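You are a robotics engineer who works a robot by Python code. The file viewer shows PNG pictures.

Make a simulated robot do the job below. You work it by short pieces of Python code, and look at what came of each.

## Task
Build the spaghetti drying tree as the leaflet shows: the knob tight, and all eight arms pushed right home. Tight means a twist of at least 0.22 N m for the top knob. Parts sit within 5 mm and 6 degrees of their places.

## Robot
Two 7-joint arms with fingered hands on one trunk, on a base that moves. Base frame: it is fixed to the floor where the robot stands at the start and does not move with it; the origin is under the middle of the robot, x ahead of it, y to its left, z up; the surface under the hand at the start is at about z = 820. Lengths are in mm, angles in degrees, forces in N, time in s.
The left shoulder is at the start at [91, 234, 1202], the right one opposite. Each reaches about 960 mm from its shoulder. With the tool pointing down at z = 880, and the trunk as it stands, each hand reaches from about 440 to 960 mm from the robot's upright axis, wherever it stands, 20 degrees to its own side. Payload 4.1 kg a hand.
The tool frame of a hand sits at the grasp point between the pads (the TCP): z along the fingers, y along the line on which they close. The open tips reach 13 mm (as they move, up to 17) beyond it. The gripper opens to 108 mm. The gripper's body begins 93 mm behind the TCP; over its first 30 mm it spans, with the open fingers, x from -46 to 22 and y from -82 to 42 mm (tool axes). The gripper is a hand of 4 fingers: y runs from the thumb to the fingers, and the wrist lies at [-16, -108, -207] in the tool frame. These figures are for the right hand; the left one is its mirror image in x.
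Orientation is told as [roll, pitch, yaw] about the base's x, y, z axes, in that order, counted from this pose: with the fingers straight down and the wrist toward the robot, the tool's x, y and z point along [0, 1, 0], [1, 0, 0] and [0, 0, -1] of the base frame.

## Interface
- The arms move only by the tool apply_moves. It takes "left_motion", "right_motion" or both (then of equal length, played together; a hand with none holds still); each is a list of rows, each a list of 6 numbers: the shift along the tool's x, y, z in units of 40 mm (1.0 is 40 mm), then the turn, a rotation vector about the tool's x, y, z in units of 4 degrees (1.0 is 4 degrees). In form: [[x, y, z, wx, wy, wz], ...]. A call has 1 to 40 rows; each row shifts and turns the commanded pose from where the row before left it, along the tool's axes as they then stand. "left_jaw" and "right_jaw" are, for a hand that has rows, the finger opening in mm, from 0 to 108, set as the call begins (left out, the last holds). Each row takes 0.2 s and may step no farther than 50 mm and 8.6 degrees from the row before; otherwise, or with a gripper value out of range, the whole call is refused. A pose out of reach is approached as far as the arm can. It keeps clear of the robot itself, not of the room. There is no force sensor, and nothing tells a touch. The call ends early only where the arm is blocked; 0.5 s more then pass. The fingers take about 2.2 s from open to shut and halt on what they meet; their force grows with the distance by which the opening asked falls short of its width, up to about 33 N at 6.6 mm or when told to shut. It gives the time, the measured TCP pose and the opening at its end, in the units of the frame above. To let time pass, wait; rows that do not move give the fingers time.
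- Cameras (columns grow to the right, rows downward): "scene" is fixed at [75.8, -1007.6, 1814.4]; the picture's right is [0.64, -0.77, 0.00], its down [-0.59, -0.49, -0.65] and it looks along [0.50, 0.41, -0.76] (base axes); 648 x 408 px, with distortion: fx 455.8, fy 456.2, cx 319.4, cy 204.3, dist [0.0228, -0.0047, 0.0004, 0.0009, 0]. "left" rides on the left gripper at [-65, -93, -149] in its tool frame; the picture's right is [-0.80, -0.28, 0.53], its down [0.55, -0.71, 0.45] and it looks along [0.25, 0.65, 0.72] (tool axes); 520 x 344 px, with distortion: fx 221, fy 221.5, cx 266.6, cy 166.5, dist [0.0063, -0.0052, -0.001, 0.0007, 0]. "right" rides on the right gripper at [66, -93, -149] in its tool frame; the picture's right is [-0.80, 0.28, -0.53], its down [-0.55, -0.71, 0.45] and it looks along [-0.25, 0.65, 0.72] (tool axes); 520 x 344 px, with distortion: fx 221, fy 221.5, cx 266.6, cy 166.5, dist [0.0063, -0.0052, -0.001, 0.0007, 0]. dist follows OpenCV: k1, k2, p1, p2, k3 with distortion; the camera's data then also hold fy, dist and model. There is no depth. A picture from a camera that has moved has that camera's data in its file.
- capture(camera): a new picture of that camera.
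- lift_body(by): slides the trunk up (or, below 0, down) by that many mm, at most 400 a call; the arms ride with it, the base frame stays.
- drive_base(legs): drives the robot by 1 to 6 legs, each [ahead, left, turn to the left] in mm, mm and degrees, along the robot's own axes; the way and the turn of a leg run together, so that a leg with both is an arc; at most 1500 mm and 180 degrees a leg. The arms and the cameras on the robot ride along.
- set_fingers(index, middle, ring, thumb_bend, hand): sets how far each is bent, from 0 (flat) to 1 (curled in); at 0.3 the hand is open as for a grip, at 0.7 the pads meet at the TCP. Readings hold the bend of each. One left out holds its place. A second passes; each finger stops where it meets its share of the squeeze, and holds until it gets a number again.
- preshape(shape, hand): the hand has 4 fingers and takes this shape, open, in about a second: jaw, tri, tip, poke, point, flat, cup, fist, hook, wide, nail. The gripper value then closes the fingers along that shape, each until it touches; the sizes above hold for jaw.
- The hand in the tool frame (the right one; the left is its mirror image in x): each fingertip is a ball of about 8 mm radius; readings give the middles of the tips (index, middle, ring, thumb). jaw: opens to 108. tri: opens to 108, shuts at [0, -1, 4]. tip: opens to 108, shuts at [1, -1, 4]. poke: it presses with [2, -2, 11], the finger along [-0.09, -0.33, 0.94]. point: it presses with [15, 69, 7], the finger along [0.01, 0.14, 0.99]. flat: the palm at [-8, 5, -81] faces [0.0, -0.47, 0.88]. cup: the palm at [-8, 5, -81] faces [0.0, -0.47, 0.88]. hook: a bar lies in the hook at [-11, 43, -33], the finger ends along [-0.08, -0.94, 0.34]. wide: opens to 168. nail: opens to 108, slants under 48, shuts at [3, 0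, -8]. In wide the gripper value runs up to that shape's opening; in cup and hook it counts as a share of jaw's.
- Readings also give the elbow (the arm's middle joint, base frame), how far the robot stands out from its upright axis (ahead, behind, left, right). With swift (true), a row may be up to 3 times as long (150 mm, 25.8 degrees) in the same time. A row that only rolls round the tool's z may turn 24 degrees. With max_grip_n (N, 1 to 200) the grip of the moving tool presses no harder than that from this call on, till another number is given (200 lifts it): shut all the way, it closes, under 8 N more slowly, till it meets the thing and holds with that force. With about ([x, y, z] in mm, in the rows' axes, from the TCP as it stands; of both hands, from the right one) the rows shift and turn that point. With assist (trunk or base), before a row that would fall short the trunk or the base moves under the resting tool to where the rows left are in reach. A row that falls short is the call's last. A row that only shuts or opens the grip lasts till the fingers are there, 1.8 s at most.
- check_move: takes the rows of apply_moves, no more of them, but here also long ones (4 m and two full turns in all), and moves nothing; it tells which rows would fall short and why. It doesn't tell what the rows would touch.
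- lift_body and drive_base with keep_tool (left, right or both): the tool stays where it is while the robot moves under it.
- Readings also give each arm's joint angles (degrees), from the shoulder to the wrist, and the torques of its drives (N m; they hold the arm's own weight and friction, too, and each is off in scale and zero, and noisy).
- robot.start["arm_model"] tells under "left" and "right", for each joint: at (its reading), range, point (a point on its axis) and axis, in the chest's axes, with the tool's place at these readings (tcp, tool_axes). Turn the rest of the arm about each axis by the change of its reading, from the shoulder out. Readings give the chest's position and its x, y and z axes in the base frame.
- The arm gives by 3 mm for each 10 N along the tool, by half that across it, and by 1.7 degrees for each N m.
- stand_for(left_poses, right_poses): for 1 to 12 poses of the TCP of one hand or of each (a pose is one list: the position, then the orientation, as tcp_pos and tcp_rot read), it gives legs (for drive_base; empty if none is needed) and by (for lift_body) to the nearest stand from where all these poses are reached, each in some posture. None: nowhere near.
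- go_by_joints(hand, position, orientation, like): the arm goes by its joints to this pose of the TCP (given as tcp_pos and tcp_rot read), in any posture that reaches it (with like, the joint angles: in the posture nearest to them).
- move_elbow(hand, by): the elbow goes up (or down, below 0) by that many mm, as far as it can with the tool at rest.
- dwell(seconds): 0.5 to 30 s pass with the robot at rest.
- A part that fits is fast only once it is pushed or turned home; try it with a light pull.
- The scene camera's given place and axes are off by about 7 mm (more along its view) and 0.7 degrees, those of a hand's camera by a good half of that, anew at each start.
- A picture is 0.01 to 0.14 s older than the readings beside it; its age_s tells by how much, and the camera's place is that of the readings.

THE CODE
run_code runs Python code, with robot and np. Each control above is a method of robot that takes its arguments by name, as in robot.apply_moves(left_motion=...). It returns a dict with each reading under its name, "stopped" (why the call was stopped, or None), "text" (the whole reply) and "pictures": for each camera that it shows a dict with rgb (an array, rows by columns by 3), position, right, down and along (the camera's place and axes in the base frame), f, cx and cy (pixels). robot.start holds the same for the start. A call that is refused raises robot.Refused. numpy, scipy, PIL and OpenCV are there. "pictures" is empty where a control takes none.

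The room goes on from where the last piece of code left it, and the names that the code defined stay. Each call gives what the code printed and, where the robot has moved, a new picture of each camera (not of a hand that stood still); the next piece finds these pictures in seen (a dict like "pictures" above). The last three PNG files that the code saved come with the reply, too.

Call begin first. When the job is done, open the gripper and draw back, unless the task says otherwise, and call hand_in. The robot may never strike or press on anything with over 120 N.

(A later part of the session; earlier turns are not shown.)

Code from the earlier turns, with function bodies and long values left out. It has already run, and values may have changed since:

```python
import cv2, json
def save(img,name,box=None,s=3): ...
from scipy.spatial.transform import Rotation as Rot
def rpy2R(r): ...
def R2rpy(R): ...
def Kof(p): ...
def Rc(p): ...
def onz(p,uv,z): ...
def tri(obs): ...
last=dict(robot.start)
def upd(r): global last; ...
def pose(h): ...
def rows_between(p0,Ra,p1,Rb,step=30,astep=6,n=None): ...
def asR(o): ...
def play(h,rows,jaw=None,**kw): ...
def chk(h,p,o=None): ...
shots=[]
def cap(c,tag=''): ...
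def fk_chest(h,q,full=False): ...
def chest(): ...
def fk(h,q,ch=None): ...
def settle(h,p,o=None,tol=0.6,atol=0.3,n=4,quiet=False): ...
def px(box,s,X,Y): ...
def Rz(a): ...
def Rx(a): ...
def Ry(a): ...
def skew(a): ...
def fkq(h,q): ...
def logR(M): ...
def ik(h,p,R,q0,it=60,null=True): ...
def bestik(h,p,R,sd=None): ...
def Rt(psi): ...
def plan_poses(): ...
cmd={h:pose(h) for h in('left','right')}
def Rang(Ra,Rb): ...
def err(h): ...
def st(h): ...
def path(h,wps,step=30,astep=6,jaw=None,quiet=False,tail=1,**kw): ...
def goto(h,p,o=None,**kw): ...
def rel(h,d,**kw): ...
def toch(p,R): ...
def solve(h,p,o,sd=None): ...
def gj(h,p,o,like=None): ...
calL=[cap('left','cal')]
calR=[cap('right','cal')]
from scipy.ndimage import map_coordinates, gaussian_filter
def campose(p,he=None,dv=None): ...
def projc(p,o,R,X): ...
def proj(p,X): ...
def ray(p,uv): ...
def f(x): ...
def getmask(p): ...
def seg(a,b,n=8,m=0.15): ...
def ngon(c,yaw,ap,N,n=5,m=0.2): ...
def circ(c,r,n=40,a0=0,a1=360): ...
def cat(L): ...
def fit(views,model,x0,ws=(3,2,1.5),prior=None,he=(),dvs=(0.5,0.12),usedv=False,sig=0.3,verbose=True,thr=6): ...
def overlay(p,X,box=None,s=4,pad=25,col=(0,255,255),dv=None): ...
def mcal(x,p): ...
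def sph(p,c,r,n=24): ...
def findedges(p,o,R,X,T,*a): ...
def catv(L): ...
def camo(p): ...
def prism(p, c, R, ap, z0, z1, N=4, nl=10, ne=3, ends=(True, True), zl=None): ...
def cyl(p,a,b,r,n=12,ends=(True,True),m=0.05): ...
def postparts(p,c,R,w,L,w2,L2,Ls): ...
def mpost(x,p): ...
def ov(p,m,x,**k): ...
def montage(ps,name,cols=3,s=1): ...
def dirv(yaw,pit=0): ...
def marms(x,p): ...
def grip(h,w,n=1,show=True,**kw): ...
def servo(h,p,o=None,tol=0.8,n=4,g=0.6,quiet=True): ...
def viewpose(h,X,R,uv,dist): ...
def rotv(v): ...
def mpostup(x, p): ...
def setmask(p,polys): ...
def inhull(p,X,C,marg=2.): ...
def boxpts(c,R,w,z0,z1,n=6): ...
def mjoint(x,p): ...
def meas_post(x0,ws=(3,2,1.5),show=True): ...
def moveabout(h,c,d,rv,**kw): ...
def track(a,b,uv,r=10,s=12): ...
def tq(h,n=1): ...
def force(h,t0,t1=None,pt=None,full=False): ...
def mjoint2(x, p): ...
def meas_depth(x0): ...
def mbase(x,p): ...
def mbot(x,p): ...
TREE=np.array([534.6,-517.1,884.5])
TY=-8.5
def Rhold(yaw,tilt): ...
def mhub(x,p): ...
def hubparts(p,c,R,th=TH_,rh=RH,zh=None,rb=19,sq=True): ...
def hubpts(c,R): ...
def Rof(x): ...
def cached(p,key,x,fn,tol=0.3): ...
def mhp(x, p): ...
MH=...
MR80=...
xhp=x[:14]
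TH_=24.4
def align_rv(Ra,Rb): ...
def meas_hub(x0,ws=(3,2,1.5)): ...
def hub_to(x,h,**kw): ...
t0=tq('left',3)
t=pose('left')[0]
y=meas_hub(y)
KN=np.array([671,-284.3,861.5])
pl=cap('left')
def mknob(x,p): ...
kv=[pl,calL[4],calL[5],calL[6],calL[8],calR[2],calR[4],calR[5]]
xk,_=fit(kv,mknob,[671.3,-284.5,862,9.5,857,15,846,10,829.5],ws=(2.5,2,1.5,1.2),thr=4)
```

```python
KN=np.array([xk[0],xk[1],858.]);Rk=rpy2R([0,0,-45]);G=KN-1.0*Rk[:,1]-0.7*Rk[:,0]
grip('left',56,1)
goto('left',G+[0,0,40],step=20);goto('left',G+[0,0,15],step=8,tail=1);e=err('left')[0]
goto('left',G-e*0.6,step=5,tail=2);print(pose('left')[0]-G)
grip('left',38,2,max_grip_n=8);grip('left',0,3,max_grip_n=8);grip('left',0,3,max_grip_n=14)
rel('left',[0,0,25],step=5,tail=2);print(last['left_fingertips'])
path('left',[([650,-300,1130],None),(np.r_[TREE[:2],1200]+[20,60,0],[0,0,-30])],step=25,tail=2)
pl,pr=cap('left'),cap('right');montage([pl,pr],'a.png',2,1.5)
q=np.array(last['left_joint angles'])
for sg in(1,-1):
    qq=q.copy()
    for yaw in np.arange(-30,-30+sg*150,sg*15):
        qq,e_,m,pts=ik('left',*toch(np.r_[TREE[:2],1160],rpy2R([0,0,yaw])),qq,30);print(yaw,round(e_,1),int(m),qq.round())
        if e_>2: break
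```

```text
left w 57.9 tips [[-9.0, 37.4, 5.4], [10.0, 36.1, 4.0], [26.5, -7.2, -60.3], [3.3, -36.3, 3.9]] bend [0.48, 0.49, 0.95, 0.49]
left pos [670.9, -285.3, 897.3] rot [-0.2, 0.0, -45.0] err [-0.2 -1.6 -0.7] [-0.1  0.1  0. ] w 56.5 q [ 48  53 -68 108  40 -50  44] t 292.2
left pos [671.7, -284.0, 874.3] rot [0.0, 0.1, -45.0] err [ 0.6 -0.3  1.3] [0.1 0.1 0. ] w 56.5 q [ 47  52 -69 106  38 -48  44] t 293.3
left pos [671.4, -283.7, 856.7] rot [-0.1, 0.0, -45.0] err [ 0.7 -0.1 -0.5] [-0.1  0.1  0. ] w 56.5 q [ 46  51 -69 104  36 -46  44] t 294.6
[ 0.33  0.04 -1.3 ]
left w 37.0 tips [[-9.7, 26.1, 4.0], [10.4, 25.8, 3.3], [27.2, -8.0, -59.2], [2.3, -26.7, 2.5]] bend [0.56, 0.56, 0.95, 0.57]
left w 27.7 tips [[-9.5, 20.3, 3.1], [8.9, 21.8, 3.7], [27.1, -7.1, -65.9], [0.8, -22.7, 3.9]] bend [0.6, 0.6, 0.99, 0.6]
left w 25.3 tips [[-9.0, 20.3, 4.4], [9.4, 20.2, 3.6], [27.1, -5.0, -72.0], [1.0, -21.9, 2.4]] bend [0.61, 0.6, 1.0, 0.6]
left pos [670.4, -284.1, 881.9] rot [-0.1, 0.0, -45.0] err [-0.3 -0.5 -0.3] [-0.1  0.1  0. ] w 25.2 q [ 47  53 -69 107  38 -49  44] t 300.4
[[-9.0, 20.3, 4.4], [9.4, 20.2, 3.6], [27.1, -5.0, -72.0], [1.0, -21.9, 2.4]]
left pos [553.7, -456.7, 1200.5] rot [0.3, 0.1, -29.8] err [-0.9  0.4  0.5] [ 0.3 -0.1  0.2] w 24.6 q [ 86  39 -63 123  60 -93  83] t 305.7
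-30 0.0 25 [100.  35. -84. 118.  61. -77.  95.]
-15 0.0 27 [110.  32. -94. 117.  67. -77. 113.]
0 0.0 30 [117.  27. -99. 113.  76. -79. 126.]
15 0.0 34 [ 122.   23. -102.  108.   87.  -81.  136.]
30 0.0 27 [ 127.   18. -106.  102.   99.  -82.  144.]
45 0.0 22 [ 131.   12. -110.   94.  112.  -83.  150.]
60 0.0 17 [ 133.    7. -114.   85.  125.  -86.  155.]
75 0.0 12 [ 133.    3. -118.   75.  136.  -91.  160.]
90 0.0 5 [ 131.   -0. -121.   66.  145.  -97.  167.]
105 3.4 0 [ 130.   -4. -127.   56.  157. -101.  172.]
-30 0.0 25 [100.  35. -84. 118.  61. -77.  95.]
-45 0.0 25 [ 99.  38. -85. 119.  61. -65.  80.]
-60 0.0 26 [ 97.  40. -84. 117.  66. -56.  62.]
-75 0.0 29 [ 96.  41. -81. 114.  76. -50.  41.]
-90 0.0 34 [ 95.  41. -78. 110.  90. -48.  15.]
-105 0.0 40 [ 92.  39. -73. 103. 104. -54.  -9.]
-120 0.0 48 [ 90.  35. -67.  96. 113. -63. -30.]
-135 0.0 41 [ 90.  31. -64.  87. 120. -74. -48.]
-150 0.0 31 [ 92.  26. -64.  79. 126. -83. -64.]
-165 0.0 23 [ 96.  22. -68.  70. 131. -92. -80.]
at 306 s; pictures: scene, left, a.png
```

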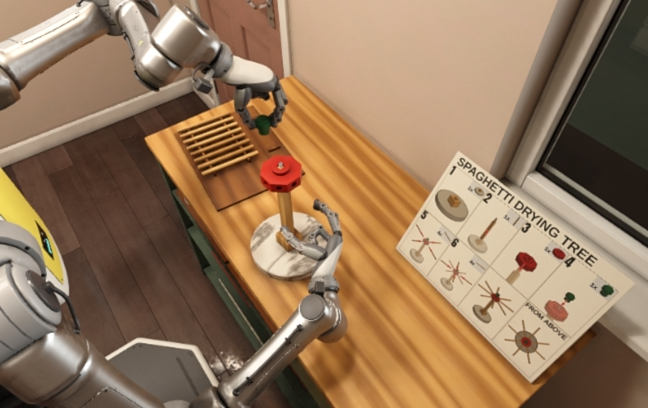

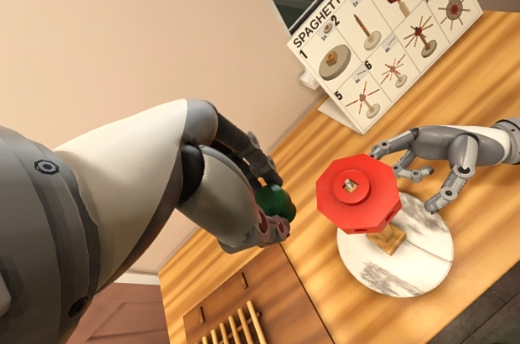

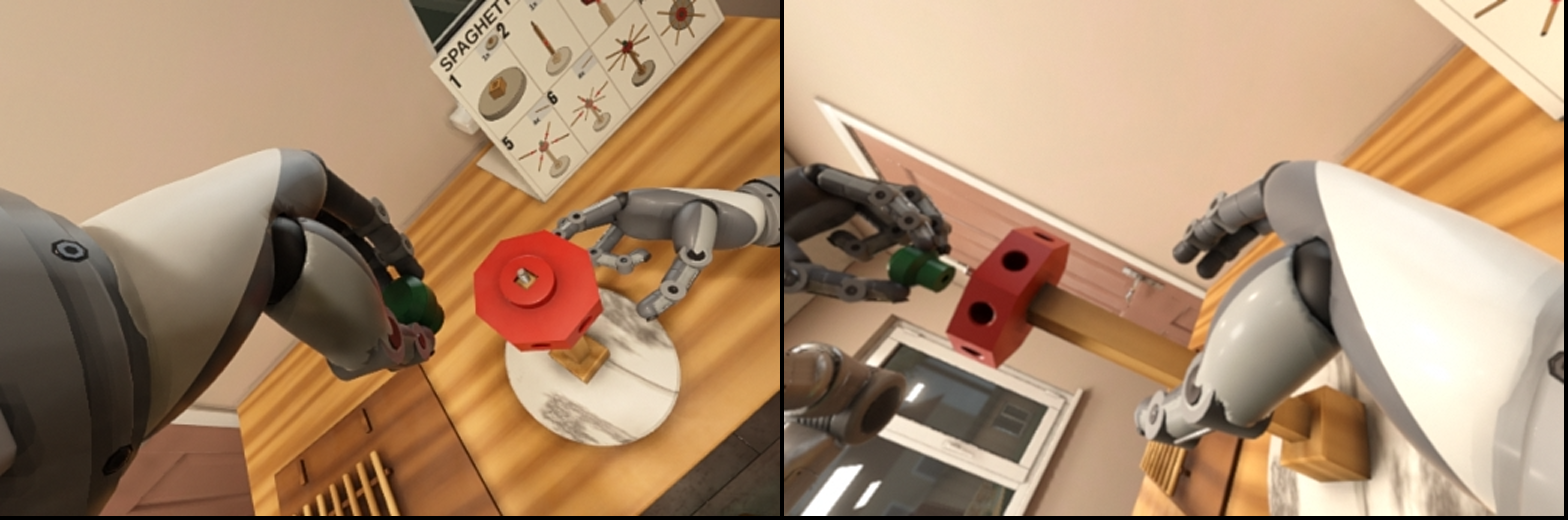

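```python
Rv=Rhold(TY,0)
goto('right',np.r_[TREE[:2],1058]-Rv[:,2]*35,Rv,step=15,astep=3,tail=1)
goto('left',np.r_[TREE[:2],1138+12+28]-[0.5,1,0],[0,0,-10],step=12,astep=4,tail=2)
def circ3(c,R,r,z,n,a0=0,a1=360):
    X,T=circ([0,0,z],r,n,a0,a1);return X@R.T+c,T@R.T
def knobparts(p,b,R):   # b: bottom centre
    o=camo(p);ol=R.T@(o-b);az=np.degrees(np.arctan2(ol[1],ol[0]));ax=R[:,2]
    out=cyl(p,b+ax*1.5,b+ax*15,12,5,(False,False))+cyl(p,b+ax*19.5,b+ax*29,16.8,3,(False,False))
    out+=[circ3(b,R,12,0,10,az-70,az+84),circ3(b,R,12,0,6,az+130,az+250)+(ol[2]<-15,),circ3(b,R,16.8,18.4,10,az-70,az+84),circ3(b,R,16.8,30.3,10,az-70,az+84)]
    if ol[2]>60: out[0]=out[0]+(False,);out[1]=out[1]+(False,)
    else: out[0]=out[0]+(True,);out[1]=out[1]+(True,)
    return out
def mkh(x,p):  # hub x[:6], knob bottom x[6:9], tilt x[9:11]
    Rh_=Rof(x[3:6]);Rk_=Rof([x[9],x[10],0]);o=camo(p)
    X,T,v=catv(hubparts(p,x[:3],Rh_,TH_,6.1,-12.2,sq=False));az=np.degrees(np.arctan2(o[1]-x[1],o[0]-x[0]))-x[5]
    Xb,Tb,vb=catv([circ3(x[:3],Rh_,x[11],10,12,az-70,az+82)]+[c+(x[8]-x[2]>20 and o[2]<1200,) for c in cyl(p,x[:3]+Rh_[:,2]*12,x[:3]+Rh_[:,2]*21,x[12],4,(False,False))])
    X2,T2,v2=catv(knobparts(p,x[6:9],Rk_))
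    def occ():
        kp=np.vstack([circ3(x[6:9],Rk_,16.8,z,12)[0] for z in(18,30)]+[circ3(x[6:9],Rk_,12,0,12)[0]])
        return np.r_[~inhull(p,np.vstack([X,Xb]),kp,2),np.ones(len(X2),bool)]
    return np.vstack([X,Xb,X2]),np.vstack([T,Tb,T2]),np.r_[v,vb,v2]&cached(p,'_okh',x,occ)
MK=[(0,120),(55,143),(130,106),(190,93),(217,98),(262,135),(280,165),(283,186),(256,190),(266,212),(292,218),(292,244),(232,258),(175,219),(133,272),(68,344),(0,344)]
def meas_knob(x0,ws=(3,2,1.5),pr_=None):
    pl,pr=cap('left'),cap('right');setmask(pl,[MK]);setmask(pr,[MR80])
    x,sd=fit([pl,pr],mkh,x0,ws=ws,prior=pr_ or [2,2,1,.5,.5,1,3,3,3,2,2,.05,.05],usedv=True,dvs=(0.7,0.2),verbose=False,thr=4)
    pl['dv']=x[13:19];pr['dv']=x[19:25];x=x[:13]
    print('hub',x[:6],'knob',x[6:]);print('knob bottom - boss top',x[6:9]-x[:3]-10*Rof(x[3:6])[:,2],'in tool',pose('left')[1].T@(x[6:9]-pose('left')[0]))
    c=proj(pr,x[:3]+[0,0,20])[0].astype(int)
    montage([ov(pl,mkh,x,s=4,box=(225,140,400,290)),ov(pr,mkh,x,s=5,box=(max(0,c[0]-80),c[1]-70,c[0]+80,c[1]+70))],'a.png',2);return x
t,R=pose('left');yk=meas_knob(np.r_[TREE[:2],1115,0,0,TY,t+R@[0.3,-0.5,27.5],0,0,19,3],ws=(4,3,2,1.5),pr_=[2,2,1,.5,.5,1,3,3,3,2,2,1,1])
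```

```text
right pos [528.3, -552.1, 1059.3] rot [90.2, -0.1, -8.4] err [-1.1 -0.4  1.3] [ 0.2 -0.1  0.1] w 78.9 q [  8  28  -5 116  91 -46  42] t 307.4
left pos [535.0, -518.1, 1177.8] rot [0.1, -0.2, -10.1] err [ 0.9  0.  -0.2] [ 0.1 -0.2 -0.1] w 25.3 q [  94   28  -72  115   61 -101  108] t 309.5
hub [ 534.01 -517.09 1115.58   -0.62    0.36   -8.93] knob [ 535.58 -516.06 1150.29    1.8     0.16   19.22    2.38]
knob bottom - boss top [ 1.51  0.92 24.72] in tool [ 2.06  0.12 27.51]
at 309 s; pictures: scene, right, left, a.png
```

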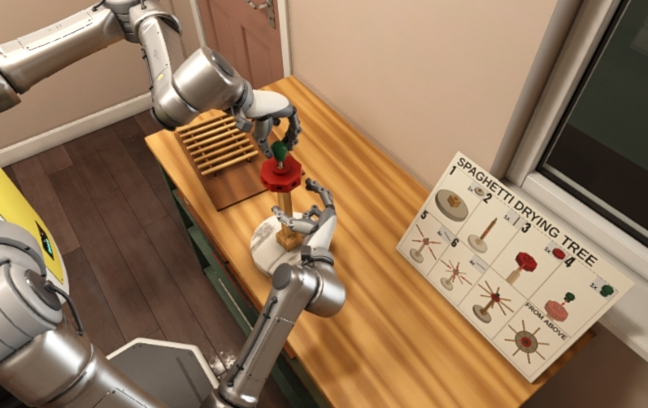

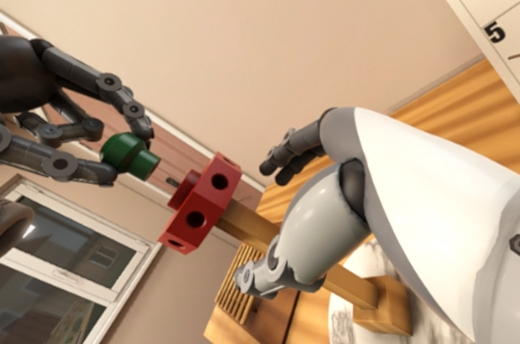

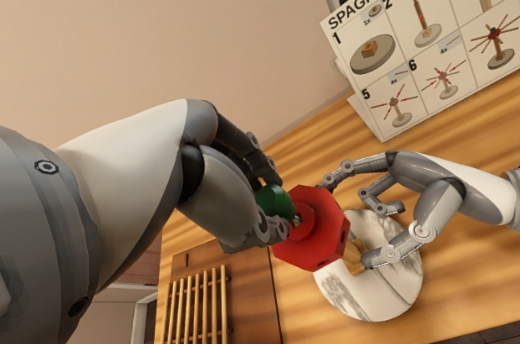

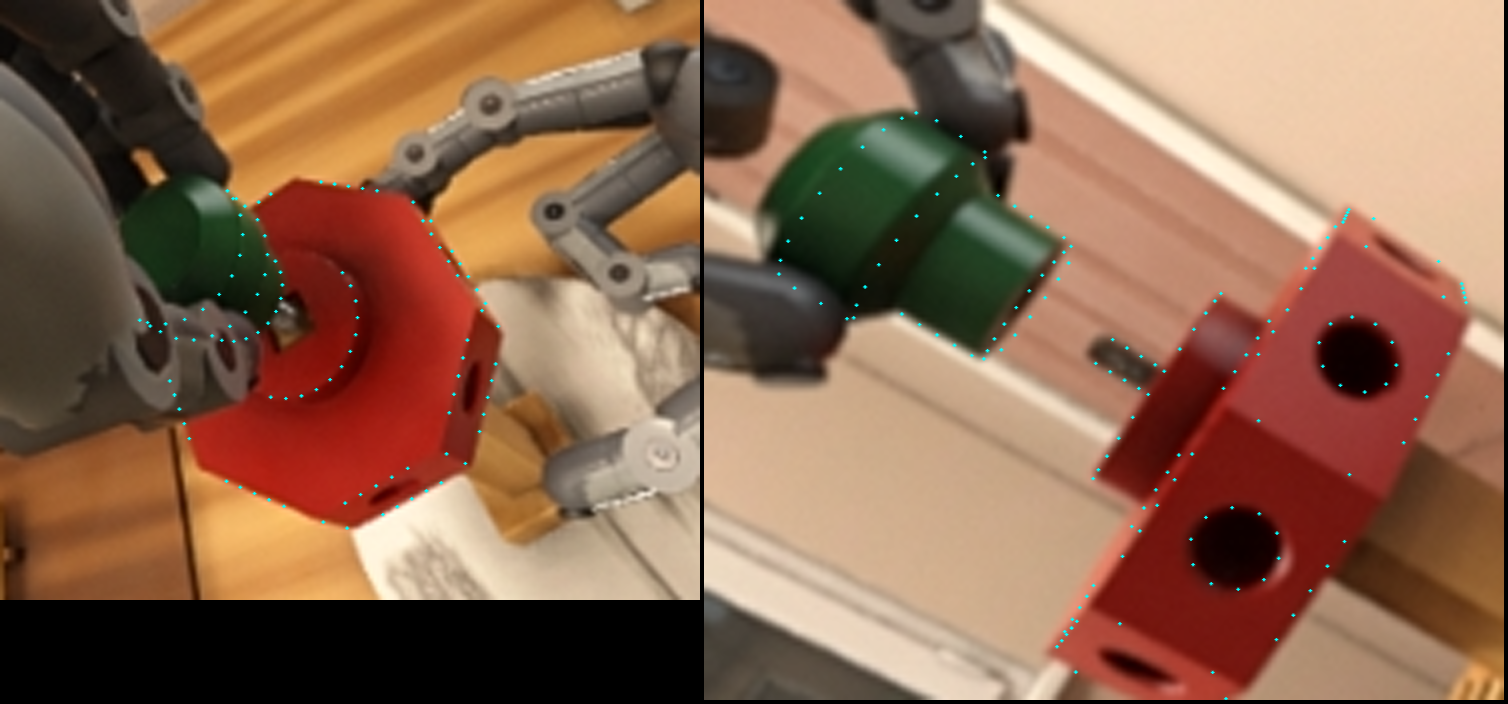

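```python
def knob_to(x,h,g=1,**kw):
    tgt=x[:3]+[0,0,10+h];d=tgt-x[6:9];d[:2]*=g;moveabout('left',x[6:9],d,[-x[9]*g,-x[10]*g,0],**kw);y=x.copy();y[6:9]=tgt;y[9:11]=0;return y
yk=knob_to(yk,18,step=3,tail=2);yk=meas_knob(yk)
yk=knob_to(yk,15,g=0.7,step=2,tail=2);yk=meas_knob(yk)
```

```text
left pos [534.1, -516.9, 1170.9] rot [-1.8, -0.5, -10.1] err [ 1.6  1.4 -0.4] [-0.1 -0.  -0.1] w 25.3 q [  92   28  -72  117   59 -100  109] t 311.0
hub [ 534.32 -516.54 1115.8    -0.63    0.39   -9.02] knob [ 534.67 -516.58 1142.85   -1.19    0.39   19.25    2.38]
knob bottom - boss top [ 0.28 -0.14 17.06] in tool [ 1.3   0.26 28.02]
left pos [533.1, -518.1, 1168.9] rot [-0.9, -0.5, -10.1] err [ 1.   0.5 -0.3] [-0.   0.1 -0.1] w 25.3 q [  92   28  -73  116   59 -100  109] t 312.3
hub [ 534.83 -516.43 1116.07   -0.73    0.38   -9.04] knob [ 534.92 -516.9  1140.93   -1.2     0.15   19.27    2.39]
knob bottom - boss top [ 0.02 -0.6  14.86] in tool [ 1.94  1.33 27.96]
at 312 s; pictures: scene, left, a.png
```

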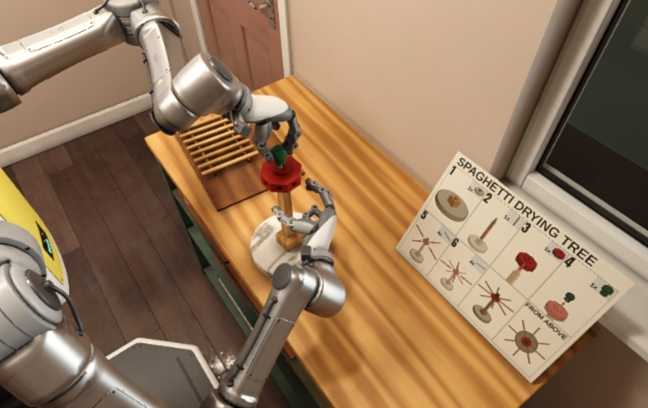

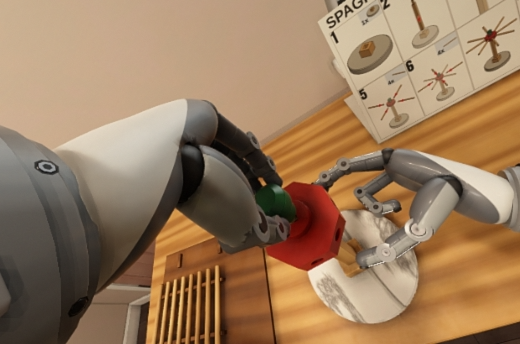

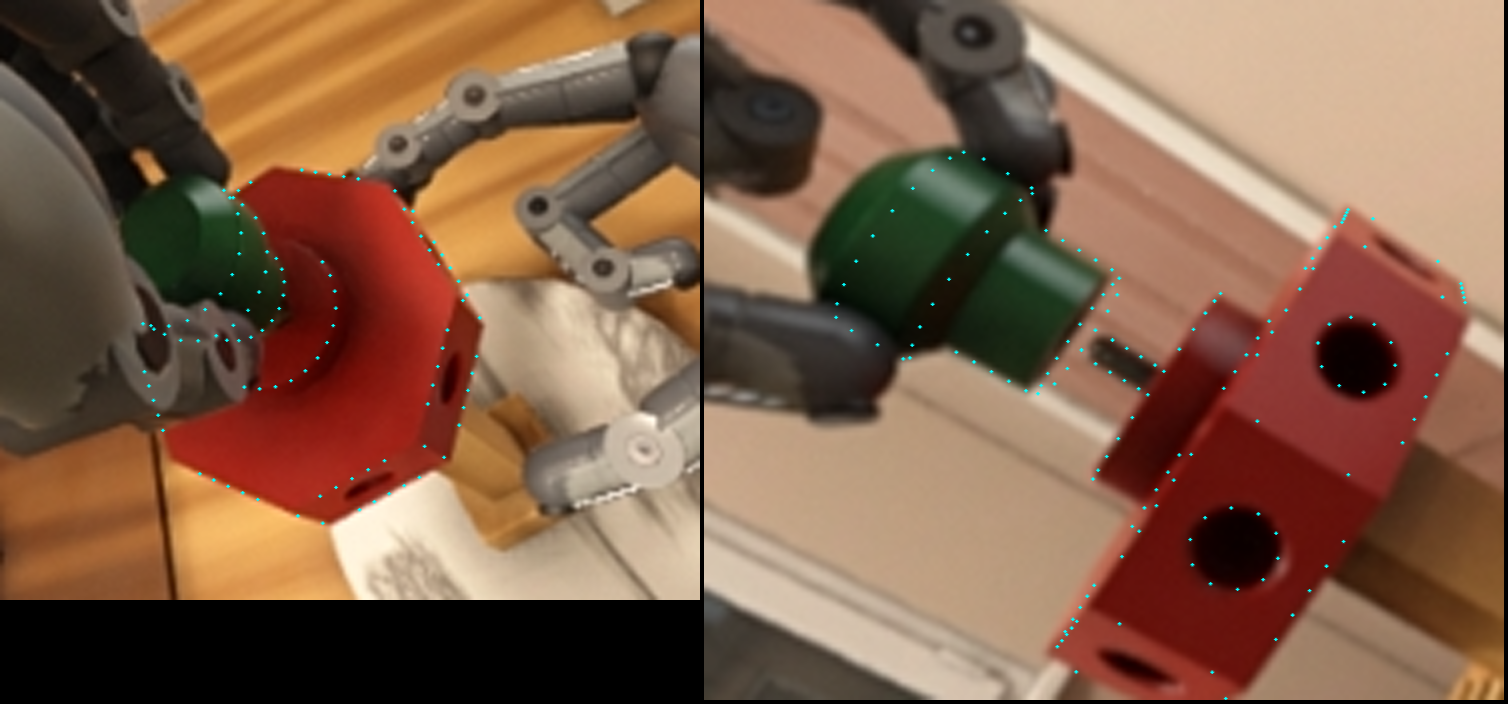

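```python
moveabout('left',yk[6:9],[0,0.3,0],[0.5,0.2,0],tail=1);t0=tq('left',3)
for k in range(12):
    rel('left',[0,0,-1.5],step=0.75,tail=1,quiet=True);F=force('left',t0);print(last['left_tcp_pos'],err('left')[0].round(1),F)
    if F[2]<-3: break
yk[8]=pose('left')[0][2]-27.7;yk[9:11]=0;yk=meas_knob(yk)
```

```text
left pos [532.9, -517.7, 1168.9] rot [-0.2, -0.4, -10.1] err [ 0.7  0.9 -0.3] [ 0.2 -0.1 -0.1] w 25.6 q [  93   27  -73  116   60 -101  108] t 313.2
[532.8, -518.0, 1169.5] [0.6 0.6 1.8] [ 0.03 -0.4  -0.44]
[531.8, -518.2, 1167.6] [-0.4  0.4  1.4] [ 0.72 -0.52 -0.83]
[533.3, -518.3, 1165.4] [1.1 0.3 0.7] [ 1.22 -0.91 -1.19]
[533.7, -518.2, 1163.9] [1.5 0.4 0.7] [-0.21 -0.1  -0.11]
[532.8, -518.6, 1162.8] [ 0.6 -0.   1.1] [ 0.62 -0.74 -0.83]
[533.8, -518.8, 1160.8] [ 1.6 -0.2  0.6] [ 0.03 -0.5  -0.64]
[531.8, -518.5, 1158.8] [-0.4  0.1  0.1] [-0.   -0.73 -0.6 ]
[534.3, -519.9, 1157.3] [ 2.1 -1.3  0.1] [ 0.04 -0.49  1.01]
[534.1, -517.9, 1156.8] [1.9 0.7 1.1] [-0.04 -0.62 -0.68]
[534.0, -518.3, 1156.6] [1.8 0.3 2.4] [-0.05 -0.41 -3.02]
hub [ 533.84 -517.19 1115.81   -0.86    0.22   -8.62] knob [ 536.4  -516.94 1126.47   -0.21   -0.25   19.29    2.39]
knob bottom - boss top [2.52 0.1  0.66] in tool [ 1.87  1.91 30.14]
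at 324 s; pictures: scene, left, a.png
```

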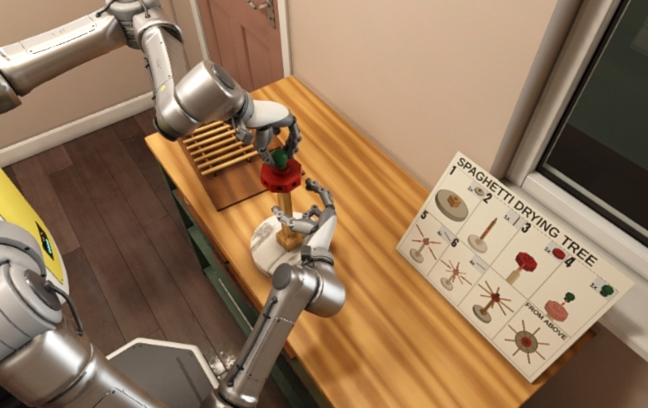

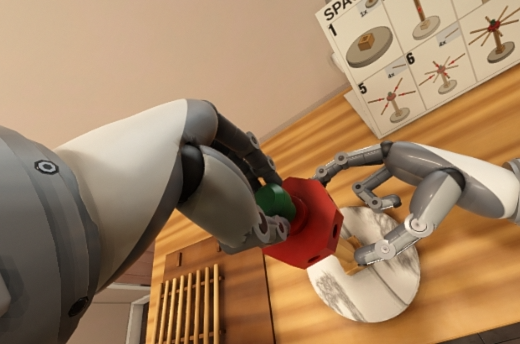

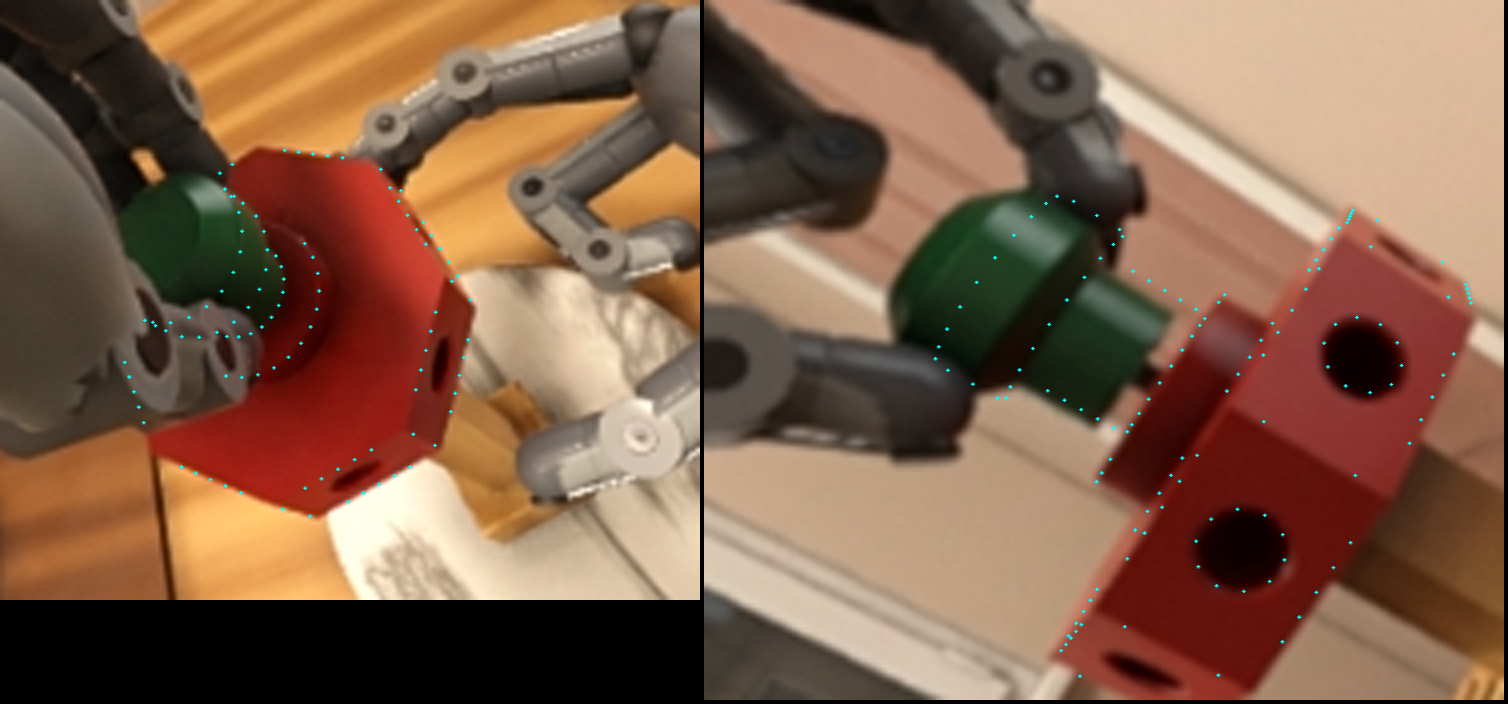

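```python
def turn(h,c,ang,dz=0,stepdeg=4,tail=1,quiet=True):
    p,R=cmd[h];n=int(np.ceil(abs(ang)/stepdeg));w=[]
    for i in range(1,n+1):
        D=Rz(ang*i/n);w.append((c+D@(p-c)+[0,0,dz*i/n],D@R))
    return path(h,w,step=30,astep=8,tail=tail,quiet=quiet)
def kcrop(p,s=5): return cv2.resize(p['rgb'][120:230,90:230],None,fx=s,fy=s,interpolation=cv2.INTER_CUBIC)
p,R=cmd['left'];KC=p+R@[1.0,0.0,0];print(KC)
ims=[kcrop(cap('right'),3.7)]
for k in range(4):
    turn('left',KC,-32,-0.2,quiet=False);ims.append(kcrop(cap('right'),3.7));print(last['left_joint torques'],last['left_fingertips'])
montage(ims,'a.png',3)
```

```text
[ 532.35 -517.61 1154.22]
left pos [534.4, -518.0, 1156.3] rot [-0.1, -0.3, -42.0] err [2.7 0.3 2.3] [ 0.2 -0.2  0. ] w 26.1 q [ 88  35 -73 119  56 -79  78] t 326.5
[17.41, 5.01, 6.53, -1.48, -0.97, 0.1, 0.27] [[-8.7, 20.2, 3.8], [9.0, 20.8, 3.8], [27.1, -5.0, -72.0], [1.0, -21.9, 2.4]]
left pos [531.4, -518.3, 1156.8] rot [-0.2, -0.5, -74.0] err [ 0.  -0.4  3. ] [-0.1 -0.3  0. ] w 25.8 q [ 86  39 -71 116  70 -60  40] t 328.8
[18.56, 4.89, 7.08, -1.73, -1.0, 0.39, 0.28] [[-10.7, 19.3, 3.8], [9.0, 20.8, 3.8], [27.1, -5.0, -72.0], [1.0, -21.9, 2.4]]
left pos [533.2, -517.2, 1156.3] rot [-0.2, -0.2, -105.7] err [1.8 0.1 2.7] [ 0.  -0.2  0.3] w 25.8 q [ 87  38 -66 105 100 -59  -8] t 331.1
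[20.17, 5.16, 6.76, -1.33, -0.57, 0.26, 0.35] [[-10.7, 19.3, 3.8], [9.0, 20.8, 3.8], [27.1, -5.0, -72.0], [1.0, -21.9, 2.4]]
left pos [532.0, -514.9, 1155.6] rot [-0.6, -0.3, -138.1] err [0.3 2.  2.2] [ 0.1  0.1 -0.1] w 26.6 q [ 86  29 -58  88 117 -79 -48] t 333.4
[21.24, 4.78, 5.5, -0.6, -0.28, 0.03, 0.25] [[-8.9, 20.3, 3.7], [9.0, 20.8, 3.8], [27.1, -5.0, -72.0], [1.0, -21.9, 2.4]]
at 333 s; pictures: scene, left, a.png
```

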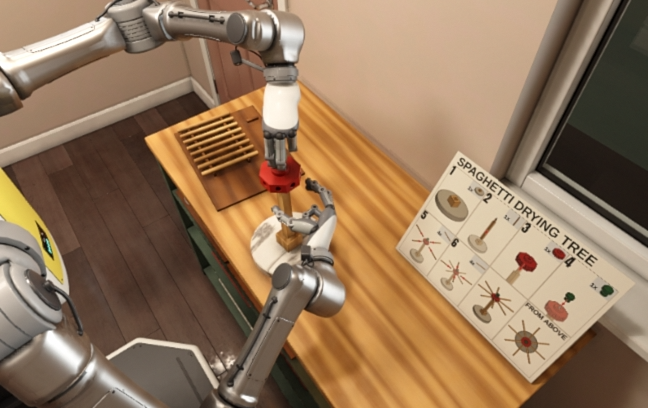

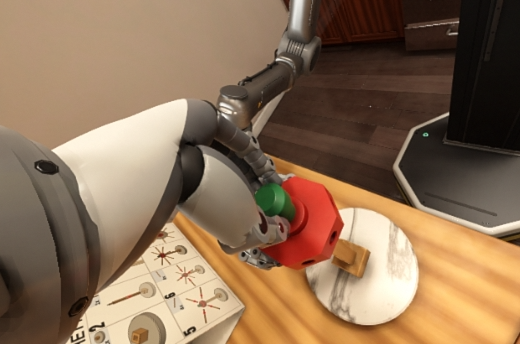

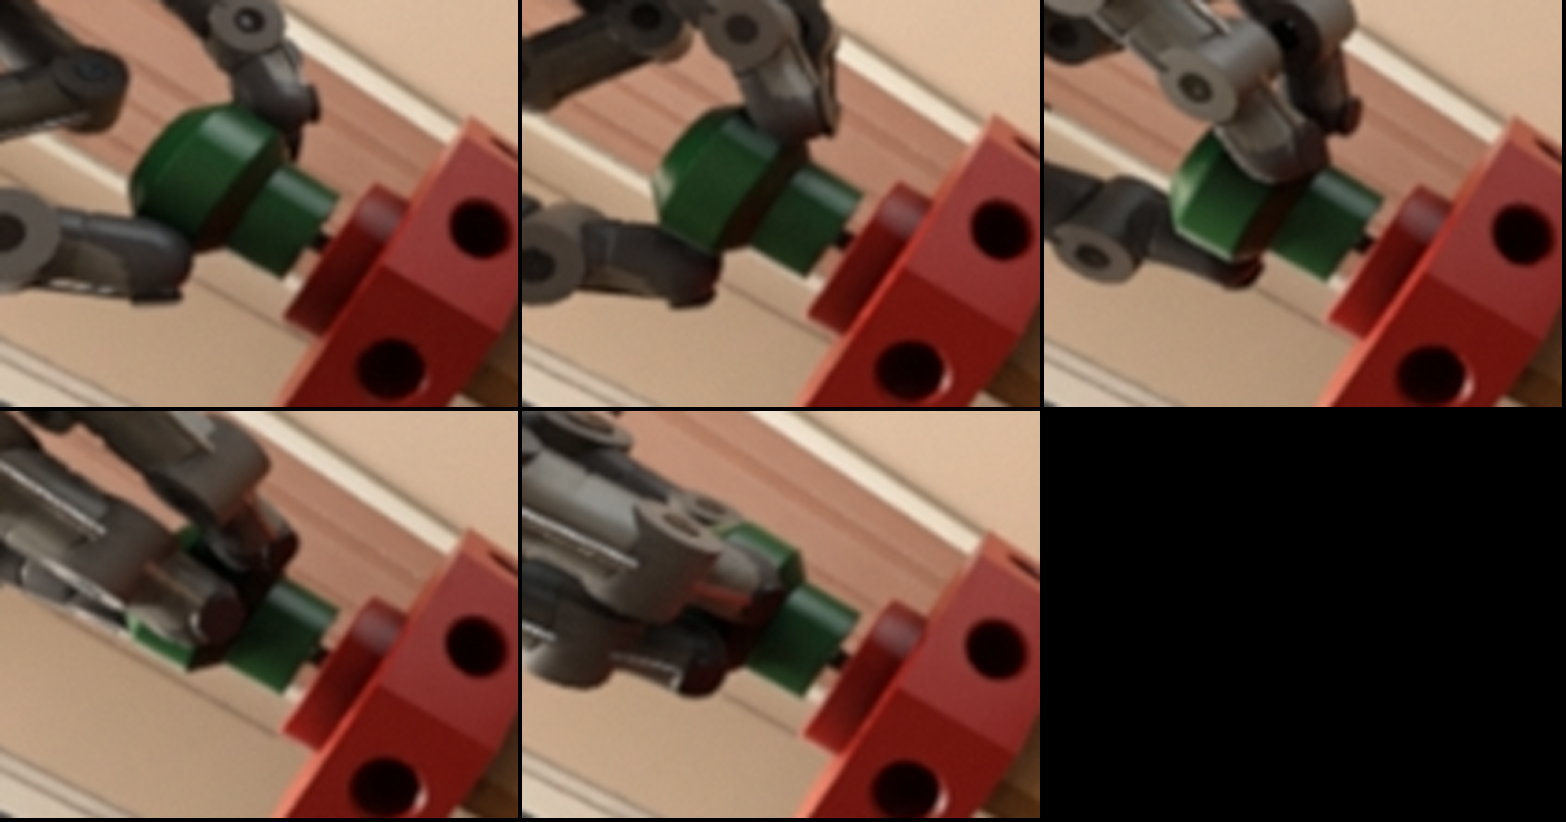

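```python
def gap(p,show=False):
    im=p['rgb'].astype(float);o=camo(p);c=np.r_[TREE[:2],0];v=c-o;v[2]=0;v/=np.linalg.norm(v);s=np.array([-v[1],v[0],0]);zs=np.arange(1112,1146,0.1)
    G=[];
    for off in(-8,-7,-6,6,7,8):
        uv=proj(p,c+s*off+np.c_[0*zs,0*zs,zs]);G.append(np.stack([map_coordinates(im[...,k],[uv[:,1],uv[:,0]],order=1) for k in range(3)],-1))
    G=np.mean(G,0);r=G[:,0];g=G[:,1]
    # knob: red channel falls going up; boss: green channel rises going up
    dr=np.gradient(gaussian_filter(r,4));dg=np.gradient(gaussian_filter(g,4));m=(zs>1121)&(zs<1136)
    zk=zs[m][dr[m].argmin()];m2=(zs>1121)&(zs<zk+.3);zb=zs[m2][dg[m2].argmax()];return round(zk-zb,2),round(zk,2),round(zb,2)
print([gap(p) for p in shots[-5:] if p['cam']=='right'])
KZ=cmd['left'][0][2];KC=np.r_[532.6,-517.6,KZ]
def regrip(yaw,z,n=14):
    grip('left',54,1,show=False)
    Rn=rpy2R([0,0,yaw]);goto('left',np.r_[KC[:2],z]-Rn@[1.0,0.0,0],Rn,astep=8,tail=1,quiet=True)
    grip('left',36,1,show=False,max_grip_n=n);grip('left',0,1,show=False,max_grip_n=n);grip('left',0,2,max_grip_n=n)
ims=[]
for k in range(2):
    regrip(0,1155.5);p=cap('right');print('gap',gap(p));ims.append(kcrop(p,3.7))
    turn('left',KC,-140,-1.0,stepdeg=5,quiet=False);p=cap('right');print('gap',gap(p),last['left_joint torques']);ims.append(kcrop(p,3.7))
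montage(ims,'a.png',2)
```

```text
[(np.float64(3.9), np.float64(1131.9), np.float64(1128.0)), (np.float64(4.0), np.float64(1131.9), np.float64(1127.9)), (np.float64(4.2), np.float64(1131.9), np.float64(1127.7)), (np.float64(3.9), np.float64(1131.9), np.float64(1128.0)), (np.float64(3.6), np.float64(1131.7), np.float64(1128.1))]
left w 27.8 tips [[-9.9, 20.9, 3.9], [9.8, 21.0, 3.4], [26.8, -5.5, -69.5], [0.8, -21.2, 2.8]] bend [0.6, 0.61, 1.0, 0.59]
gap (np.float64(3.6), np.float64(1131.6), np.float64(1128.0))
left pos [532.7, -515.7, 1155.3] rot [0.1, -0.1, -140.0] err [0.7 1.1 0.8] [-0.1  0.   0. ] w 27.8 q [ 88  30 -61  87 119 -78 -51] t 348.9
gap (np.float64(3.2), np.float64(1131.3), np.float64(1128.1)) [23.73, 5.25, 8.37, -1.25, -0.19, 0.53, 0.32]
left w 26.9 tips [[-9.1, 22.1, 4.5], [10.3, 19.5, 3.4], [27.1, -6.2, -69.7], [1.5, -20.7, 2.9]] bend [0.6, 0.61, 1.0, 0.6]
gap (np.float64(3.2), np.float64(1131.2), np.float64(1128.0))
left pos [530.2, -515.4, 1159.2] rot [-0.1, -0.1, -139.6] err [-1.8  1.4  4.7] [0.  0.1 0.4] w 26.7 q [ 88  30 -61  87 120 -77 -51] t 363.9
gap (np.float64(2.5), np.float64(1131.0), np.float64(1128.5)) [23.99, 5.62, 7.79, -1.61, -0.3, 0.48, 0.38]
at 364 s; pictures: scene, a.png
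```

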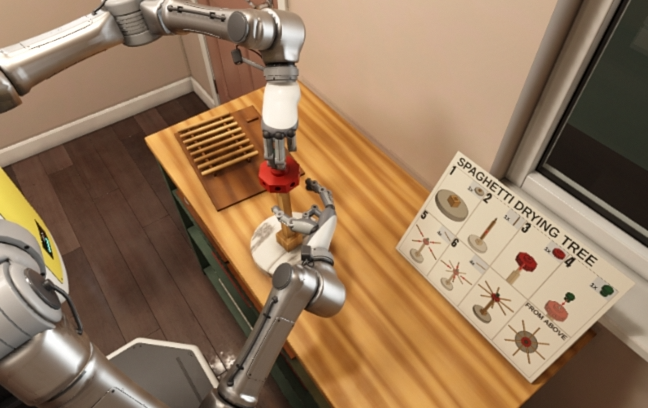

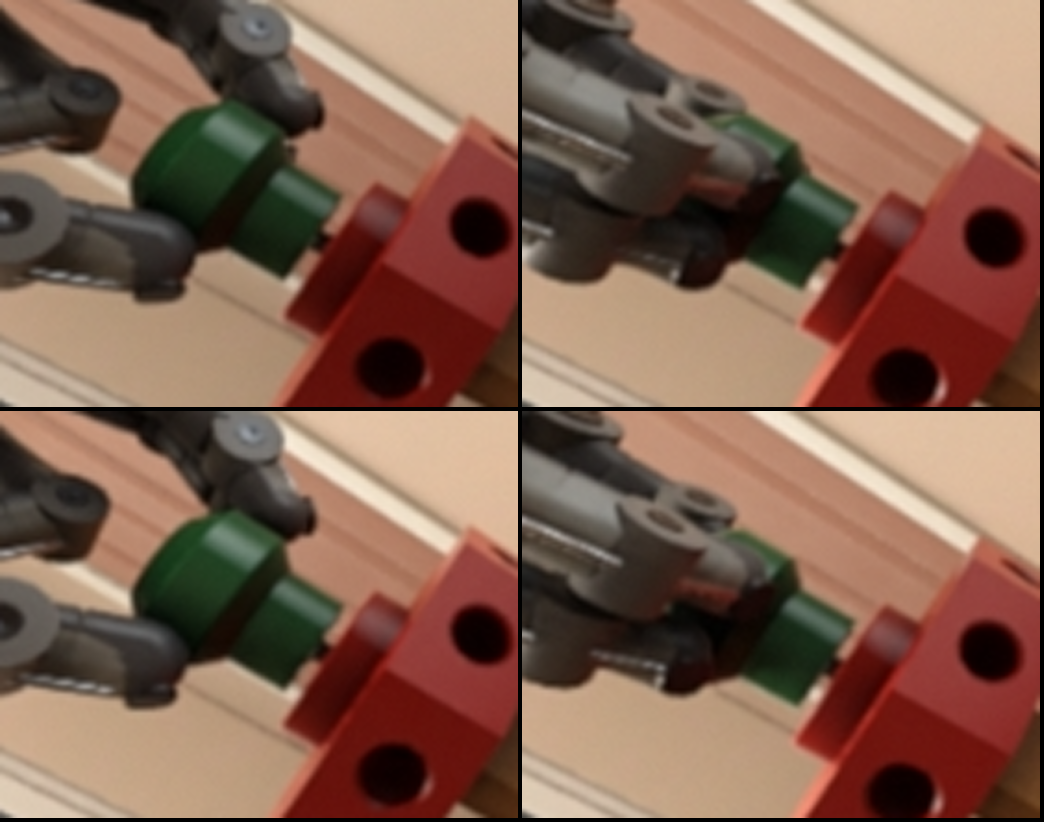

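```python
def regrip(yaw,z,n=14):
    Rn=rpy2R([0,0,yaw]);P=np.r_[KC[:2],z]-Rn@[1.0,0.0,0];goto('left',P,Rn,astep=8,tail=1,quiet=True)
    e=err('left')[0]
    if abs(e[2])>1.8: rel('left',[0,0,-0.7*e[2]],quiet=True)
    grip('left',36,1,show=False,max_grip_n=n);grip('left',0,1,show=False,max_grip_n=n);grip('left',0,2,show=False,max_grip_n=n)
def release():
    t1=tq('left',3);grip('left',54,1,show=False);grip('left',54,2,show=False);t0=tq('left',3)
    W=force('left',t0,t1,full=True);return W
print('wrench',release(),gap(cap('right')))
ims=[]
for k in range(5):
    regrip(0,1154.5);z0=pose('left')[0][2]
    turn('left',KC,-145,-0.6,stepdeg=5);e=err('left')[0];W=release();p=cap('right');print(k,z0,e,'wrench',W,'gap',np.array(gap(p)),last['time_s']);ims.append(kcrop(p,3.7))
    if abs(W[5])>0.2: break
montage(ims,'a.png',3)
```

```text
wrench [ 2.31 -3.21  1.66  0.67  0.39 -0.36] (np.float64(2.9), np.float64(1130.7), np.float64(1127.8))
0 1154.9 [0.97 0.88 4.54] wrench [-1.43 -0.78  0.14  0.16 -0.33  0.03] gap [   2.5 1130.3 1127.8] 382.6
1 1155.9 [1.07 1.28 5.61] wrench [ 2.1  -5.28 -0.1   1.1   0.45 -0.62] gap [   2.3 1130.  1127.7] 399.4
at 399 s; pictures: scene, left, a.png
```

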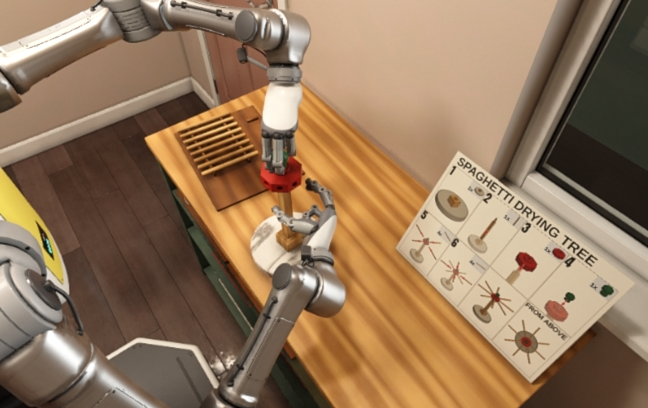

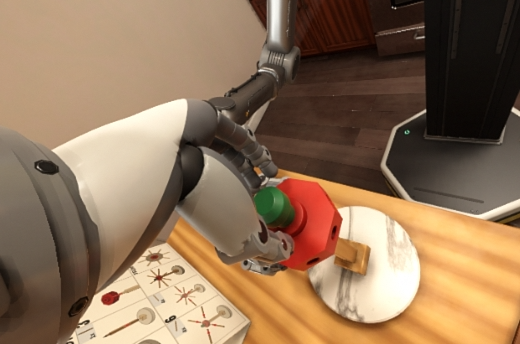

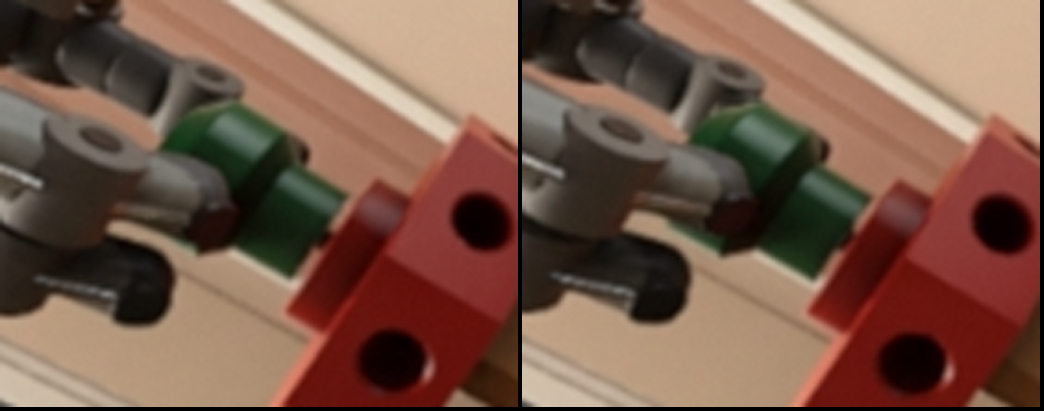

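```python
ims=[]
for k in range(5):
    regrip(0,1154.0);z0=pose('left')[0][2]
    turn('left',KC,-145,-3,stepdeg=5);e=err('left')[0];z1=pose('left')[0][2];W=release();p=cap('right');print(k,z0,z1,e,'wrench',W,'gap',np.array(gap(p)),last['time_s'],last['chest position']);ims.append(kcrop(p,3.7))
montage(ims,'a.png',3)
```

```text
0 1154.1 1154.7 [-0.93  2.08  8.6 ] wrench [ 4.47 -4.39 -3.92  1.07  1.   -0.81] gap [   2.2 1129.9 1127.7] 416.2 [6.1, -291.0, 1287.2]
1 1155.7 1156.7 [0.07 2.08 9.41] wrench [ 0.28 -2.26 -4.75  0.56  0.16 -0.32] gap [   1.9 1129.5 1127.6] 433.4 [4.4, -290.2, 1288.5]
2 1155.5 1154.5 [-0.53  1.38  8.54] wrench [ 1.13 -1.01 -3.03  0.39  0.34 -0.33] gap [   1.8 1129.3 1127.5] 450.5 [5.4, -290.4, 1291.7]
3 1157.0 1156.3 [ 0.67  0.68 10.55] wrench [-1.28  0.67 -7.79 -0.05 -0.35 -0.05] gap [   1.7 1129.1 1127.4] 467.3 [4.6, -290.6, 1287.8]
4 1154.8 1154.1 [0.97 3.48 8.  ] wrench [ 3.01 -4.22 -2.27  1.07  0.68 -0.68] gap [   1.6 1128.9 1127.3] 483.9 [5.3, -292.1, 1288.3]
at 484 s; pictures: scene, left, a.png
```

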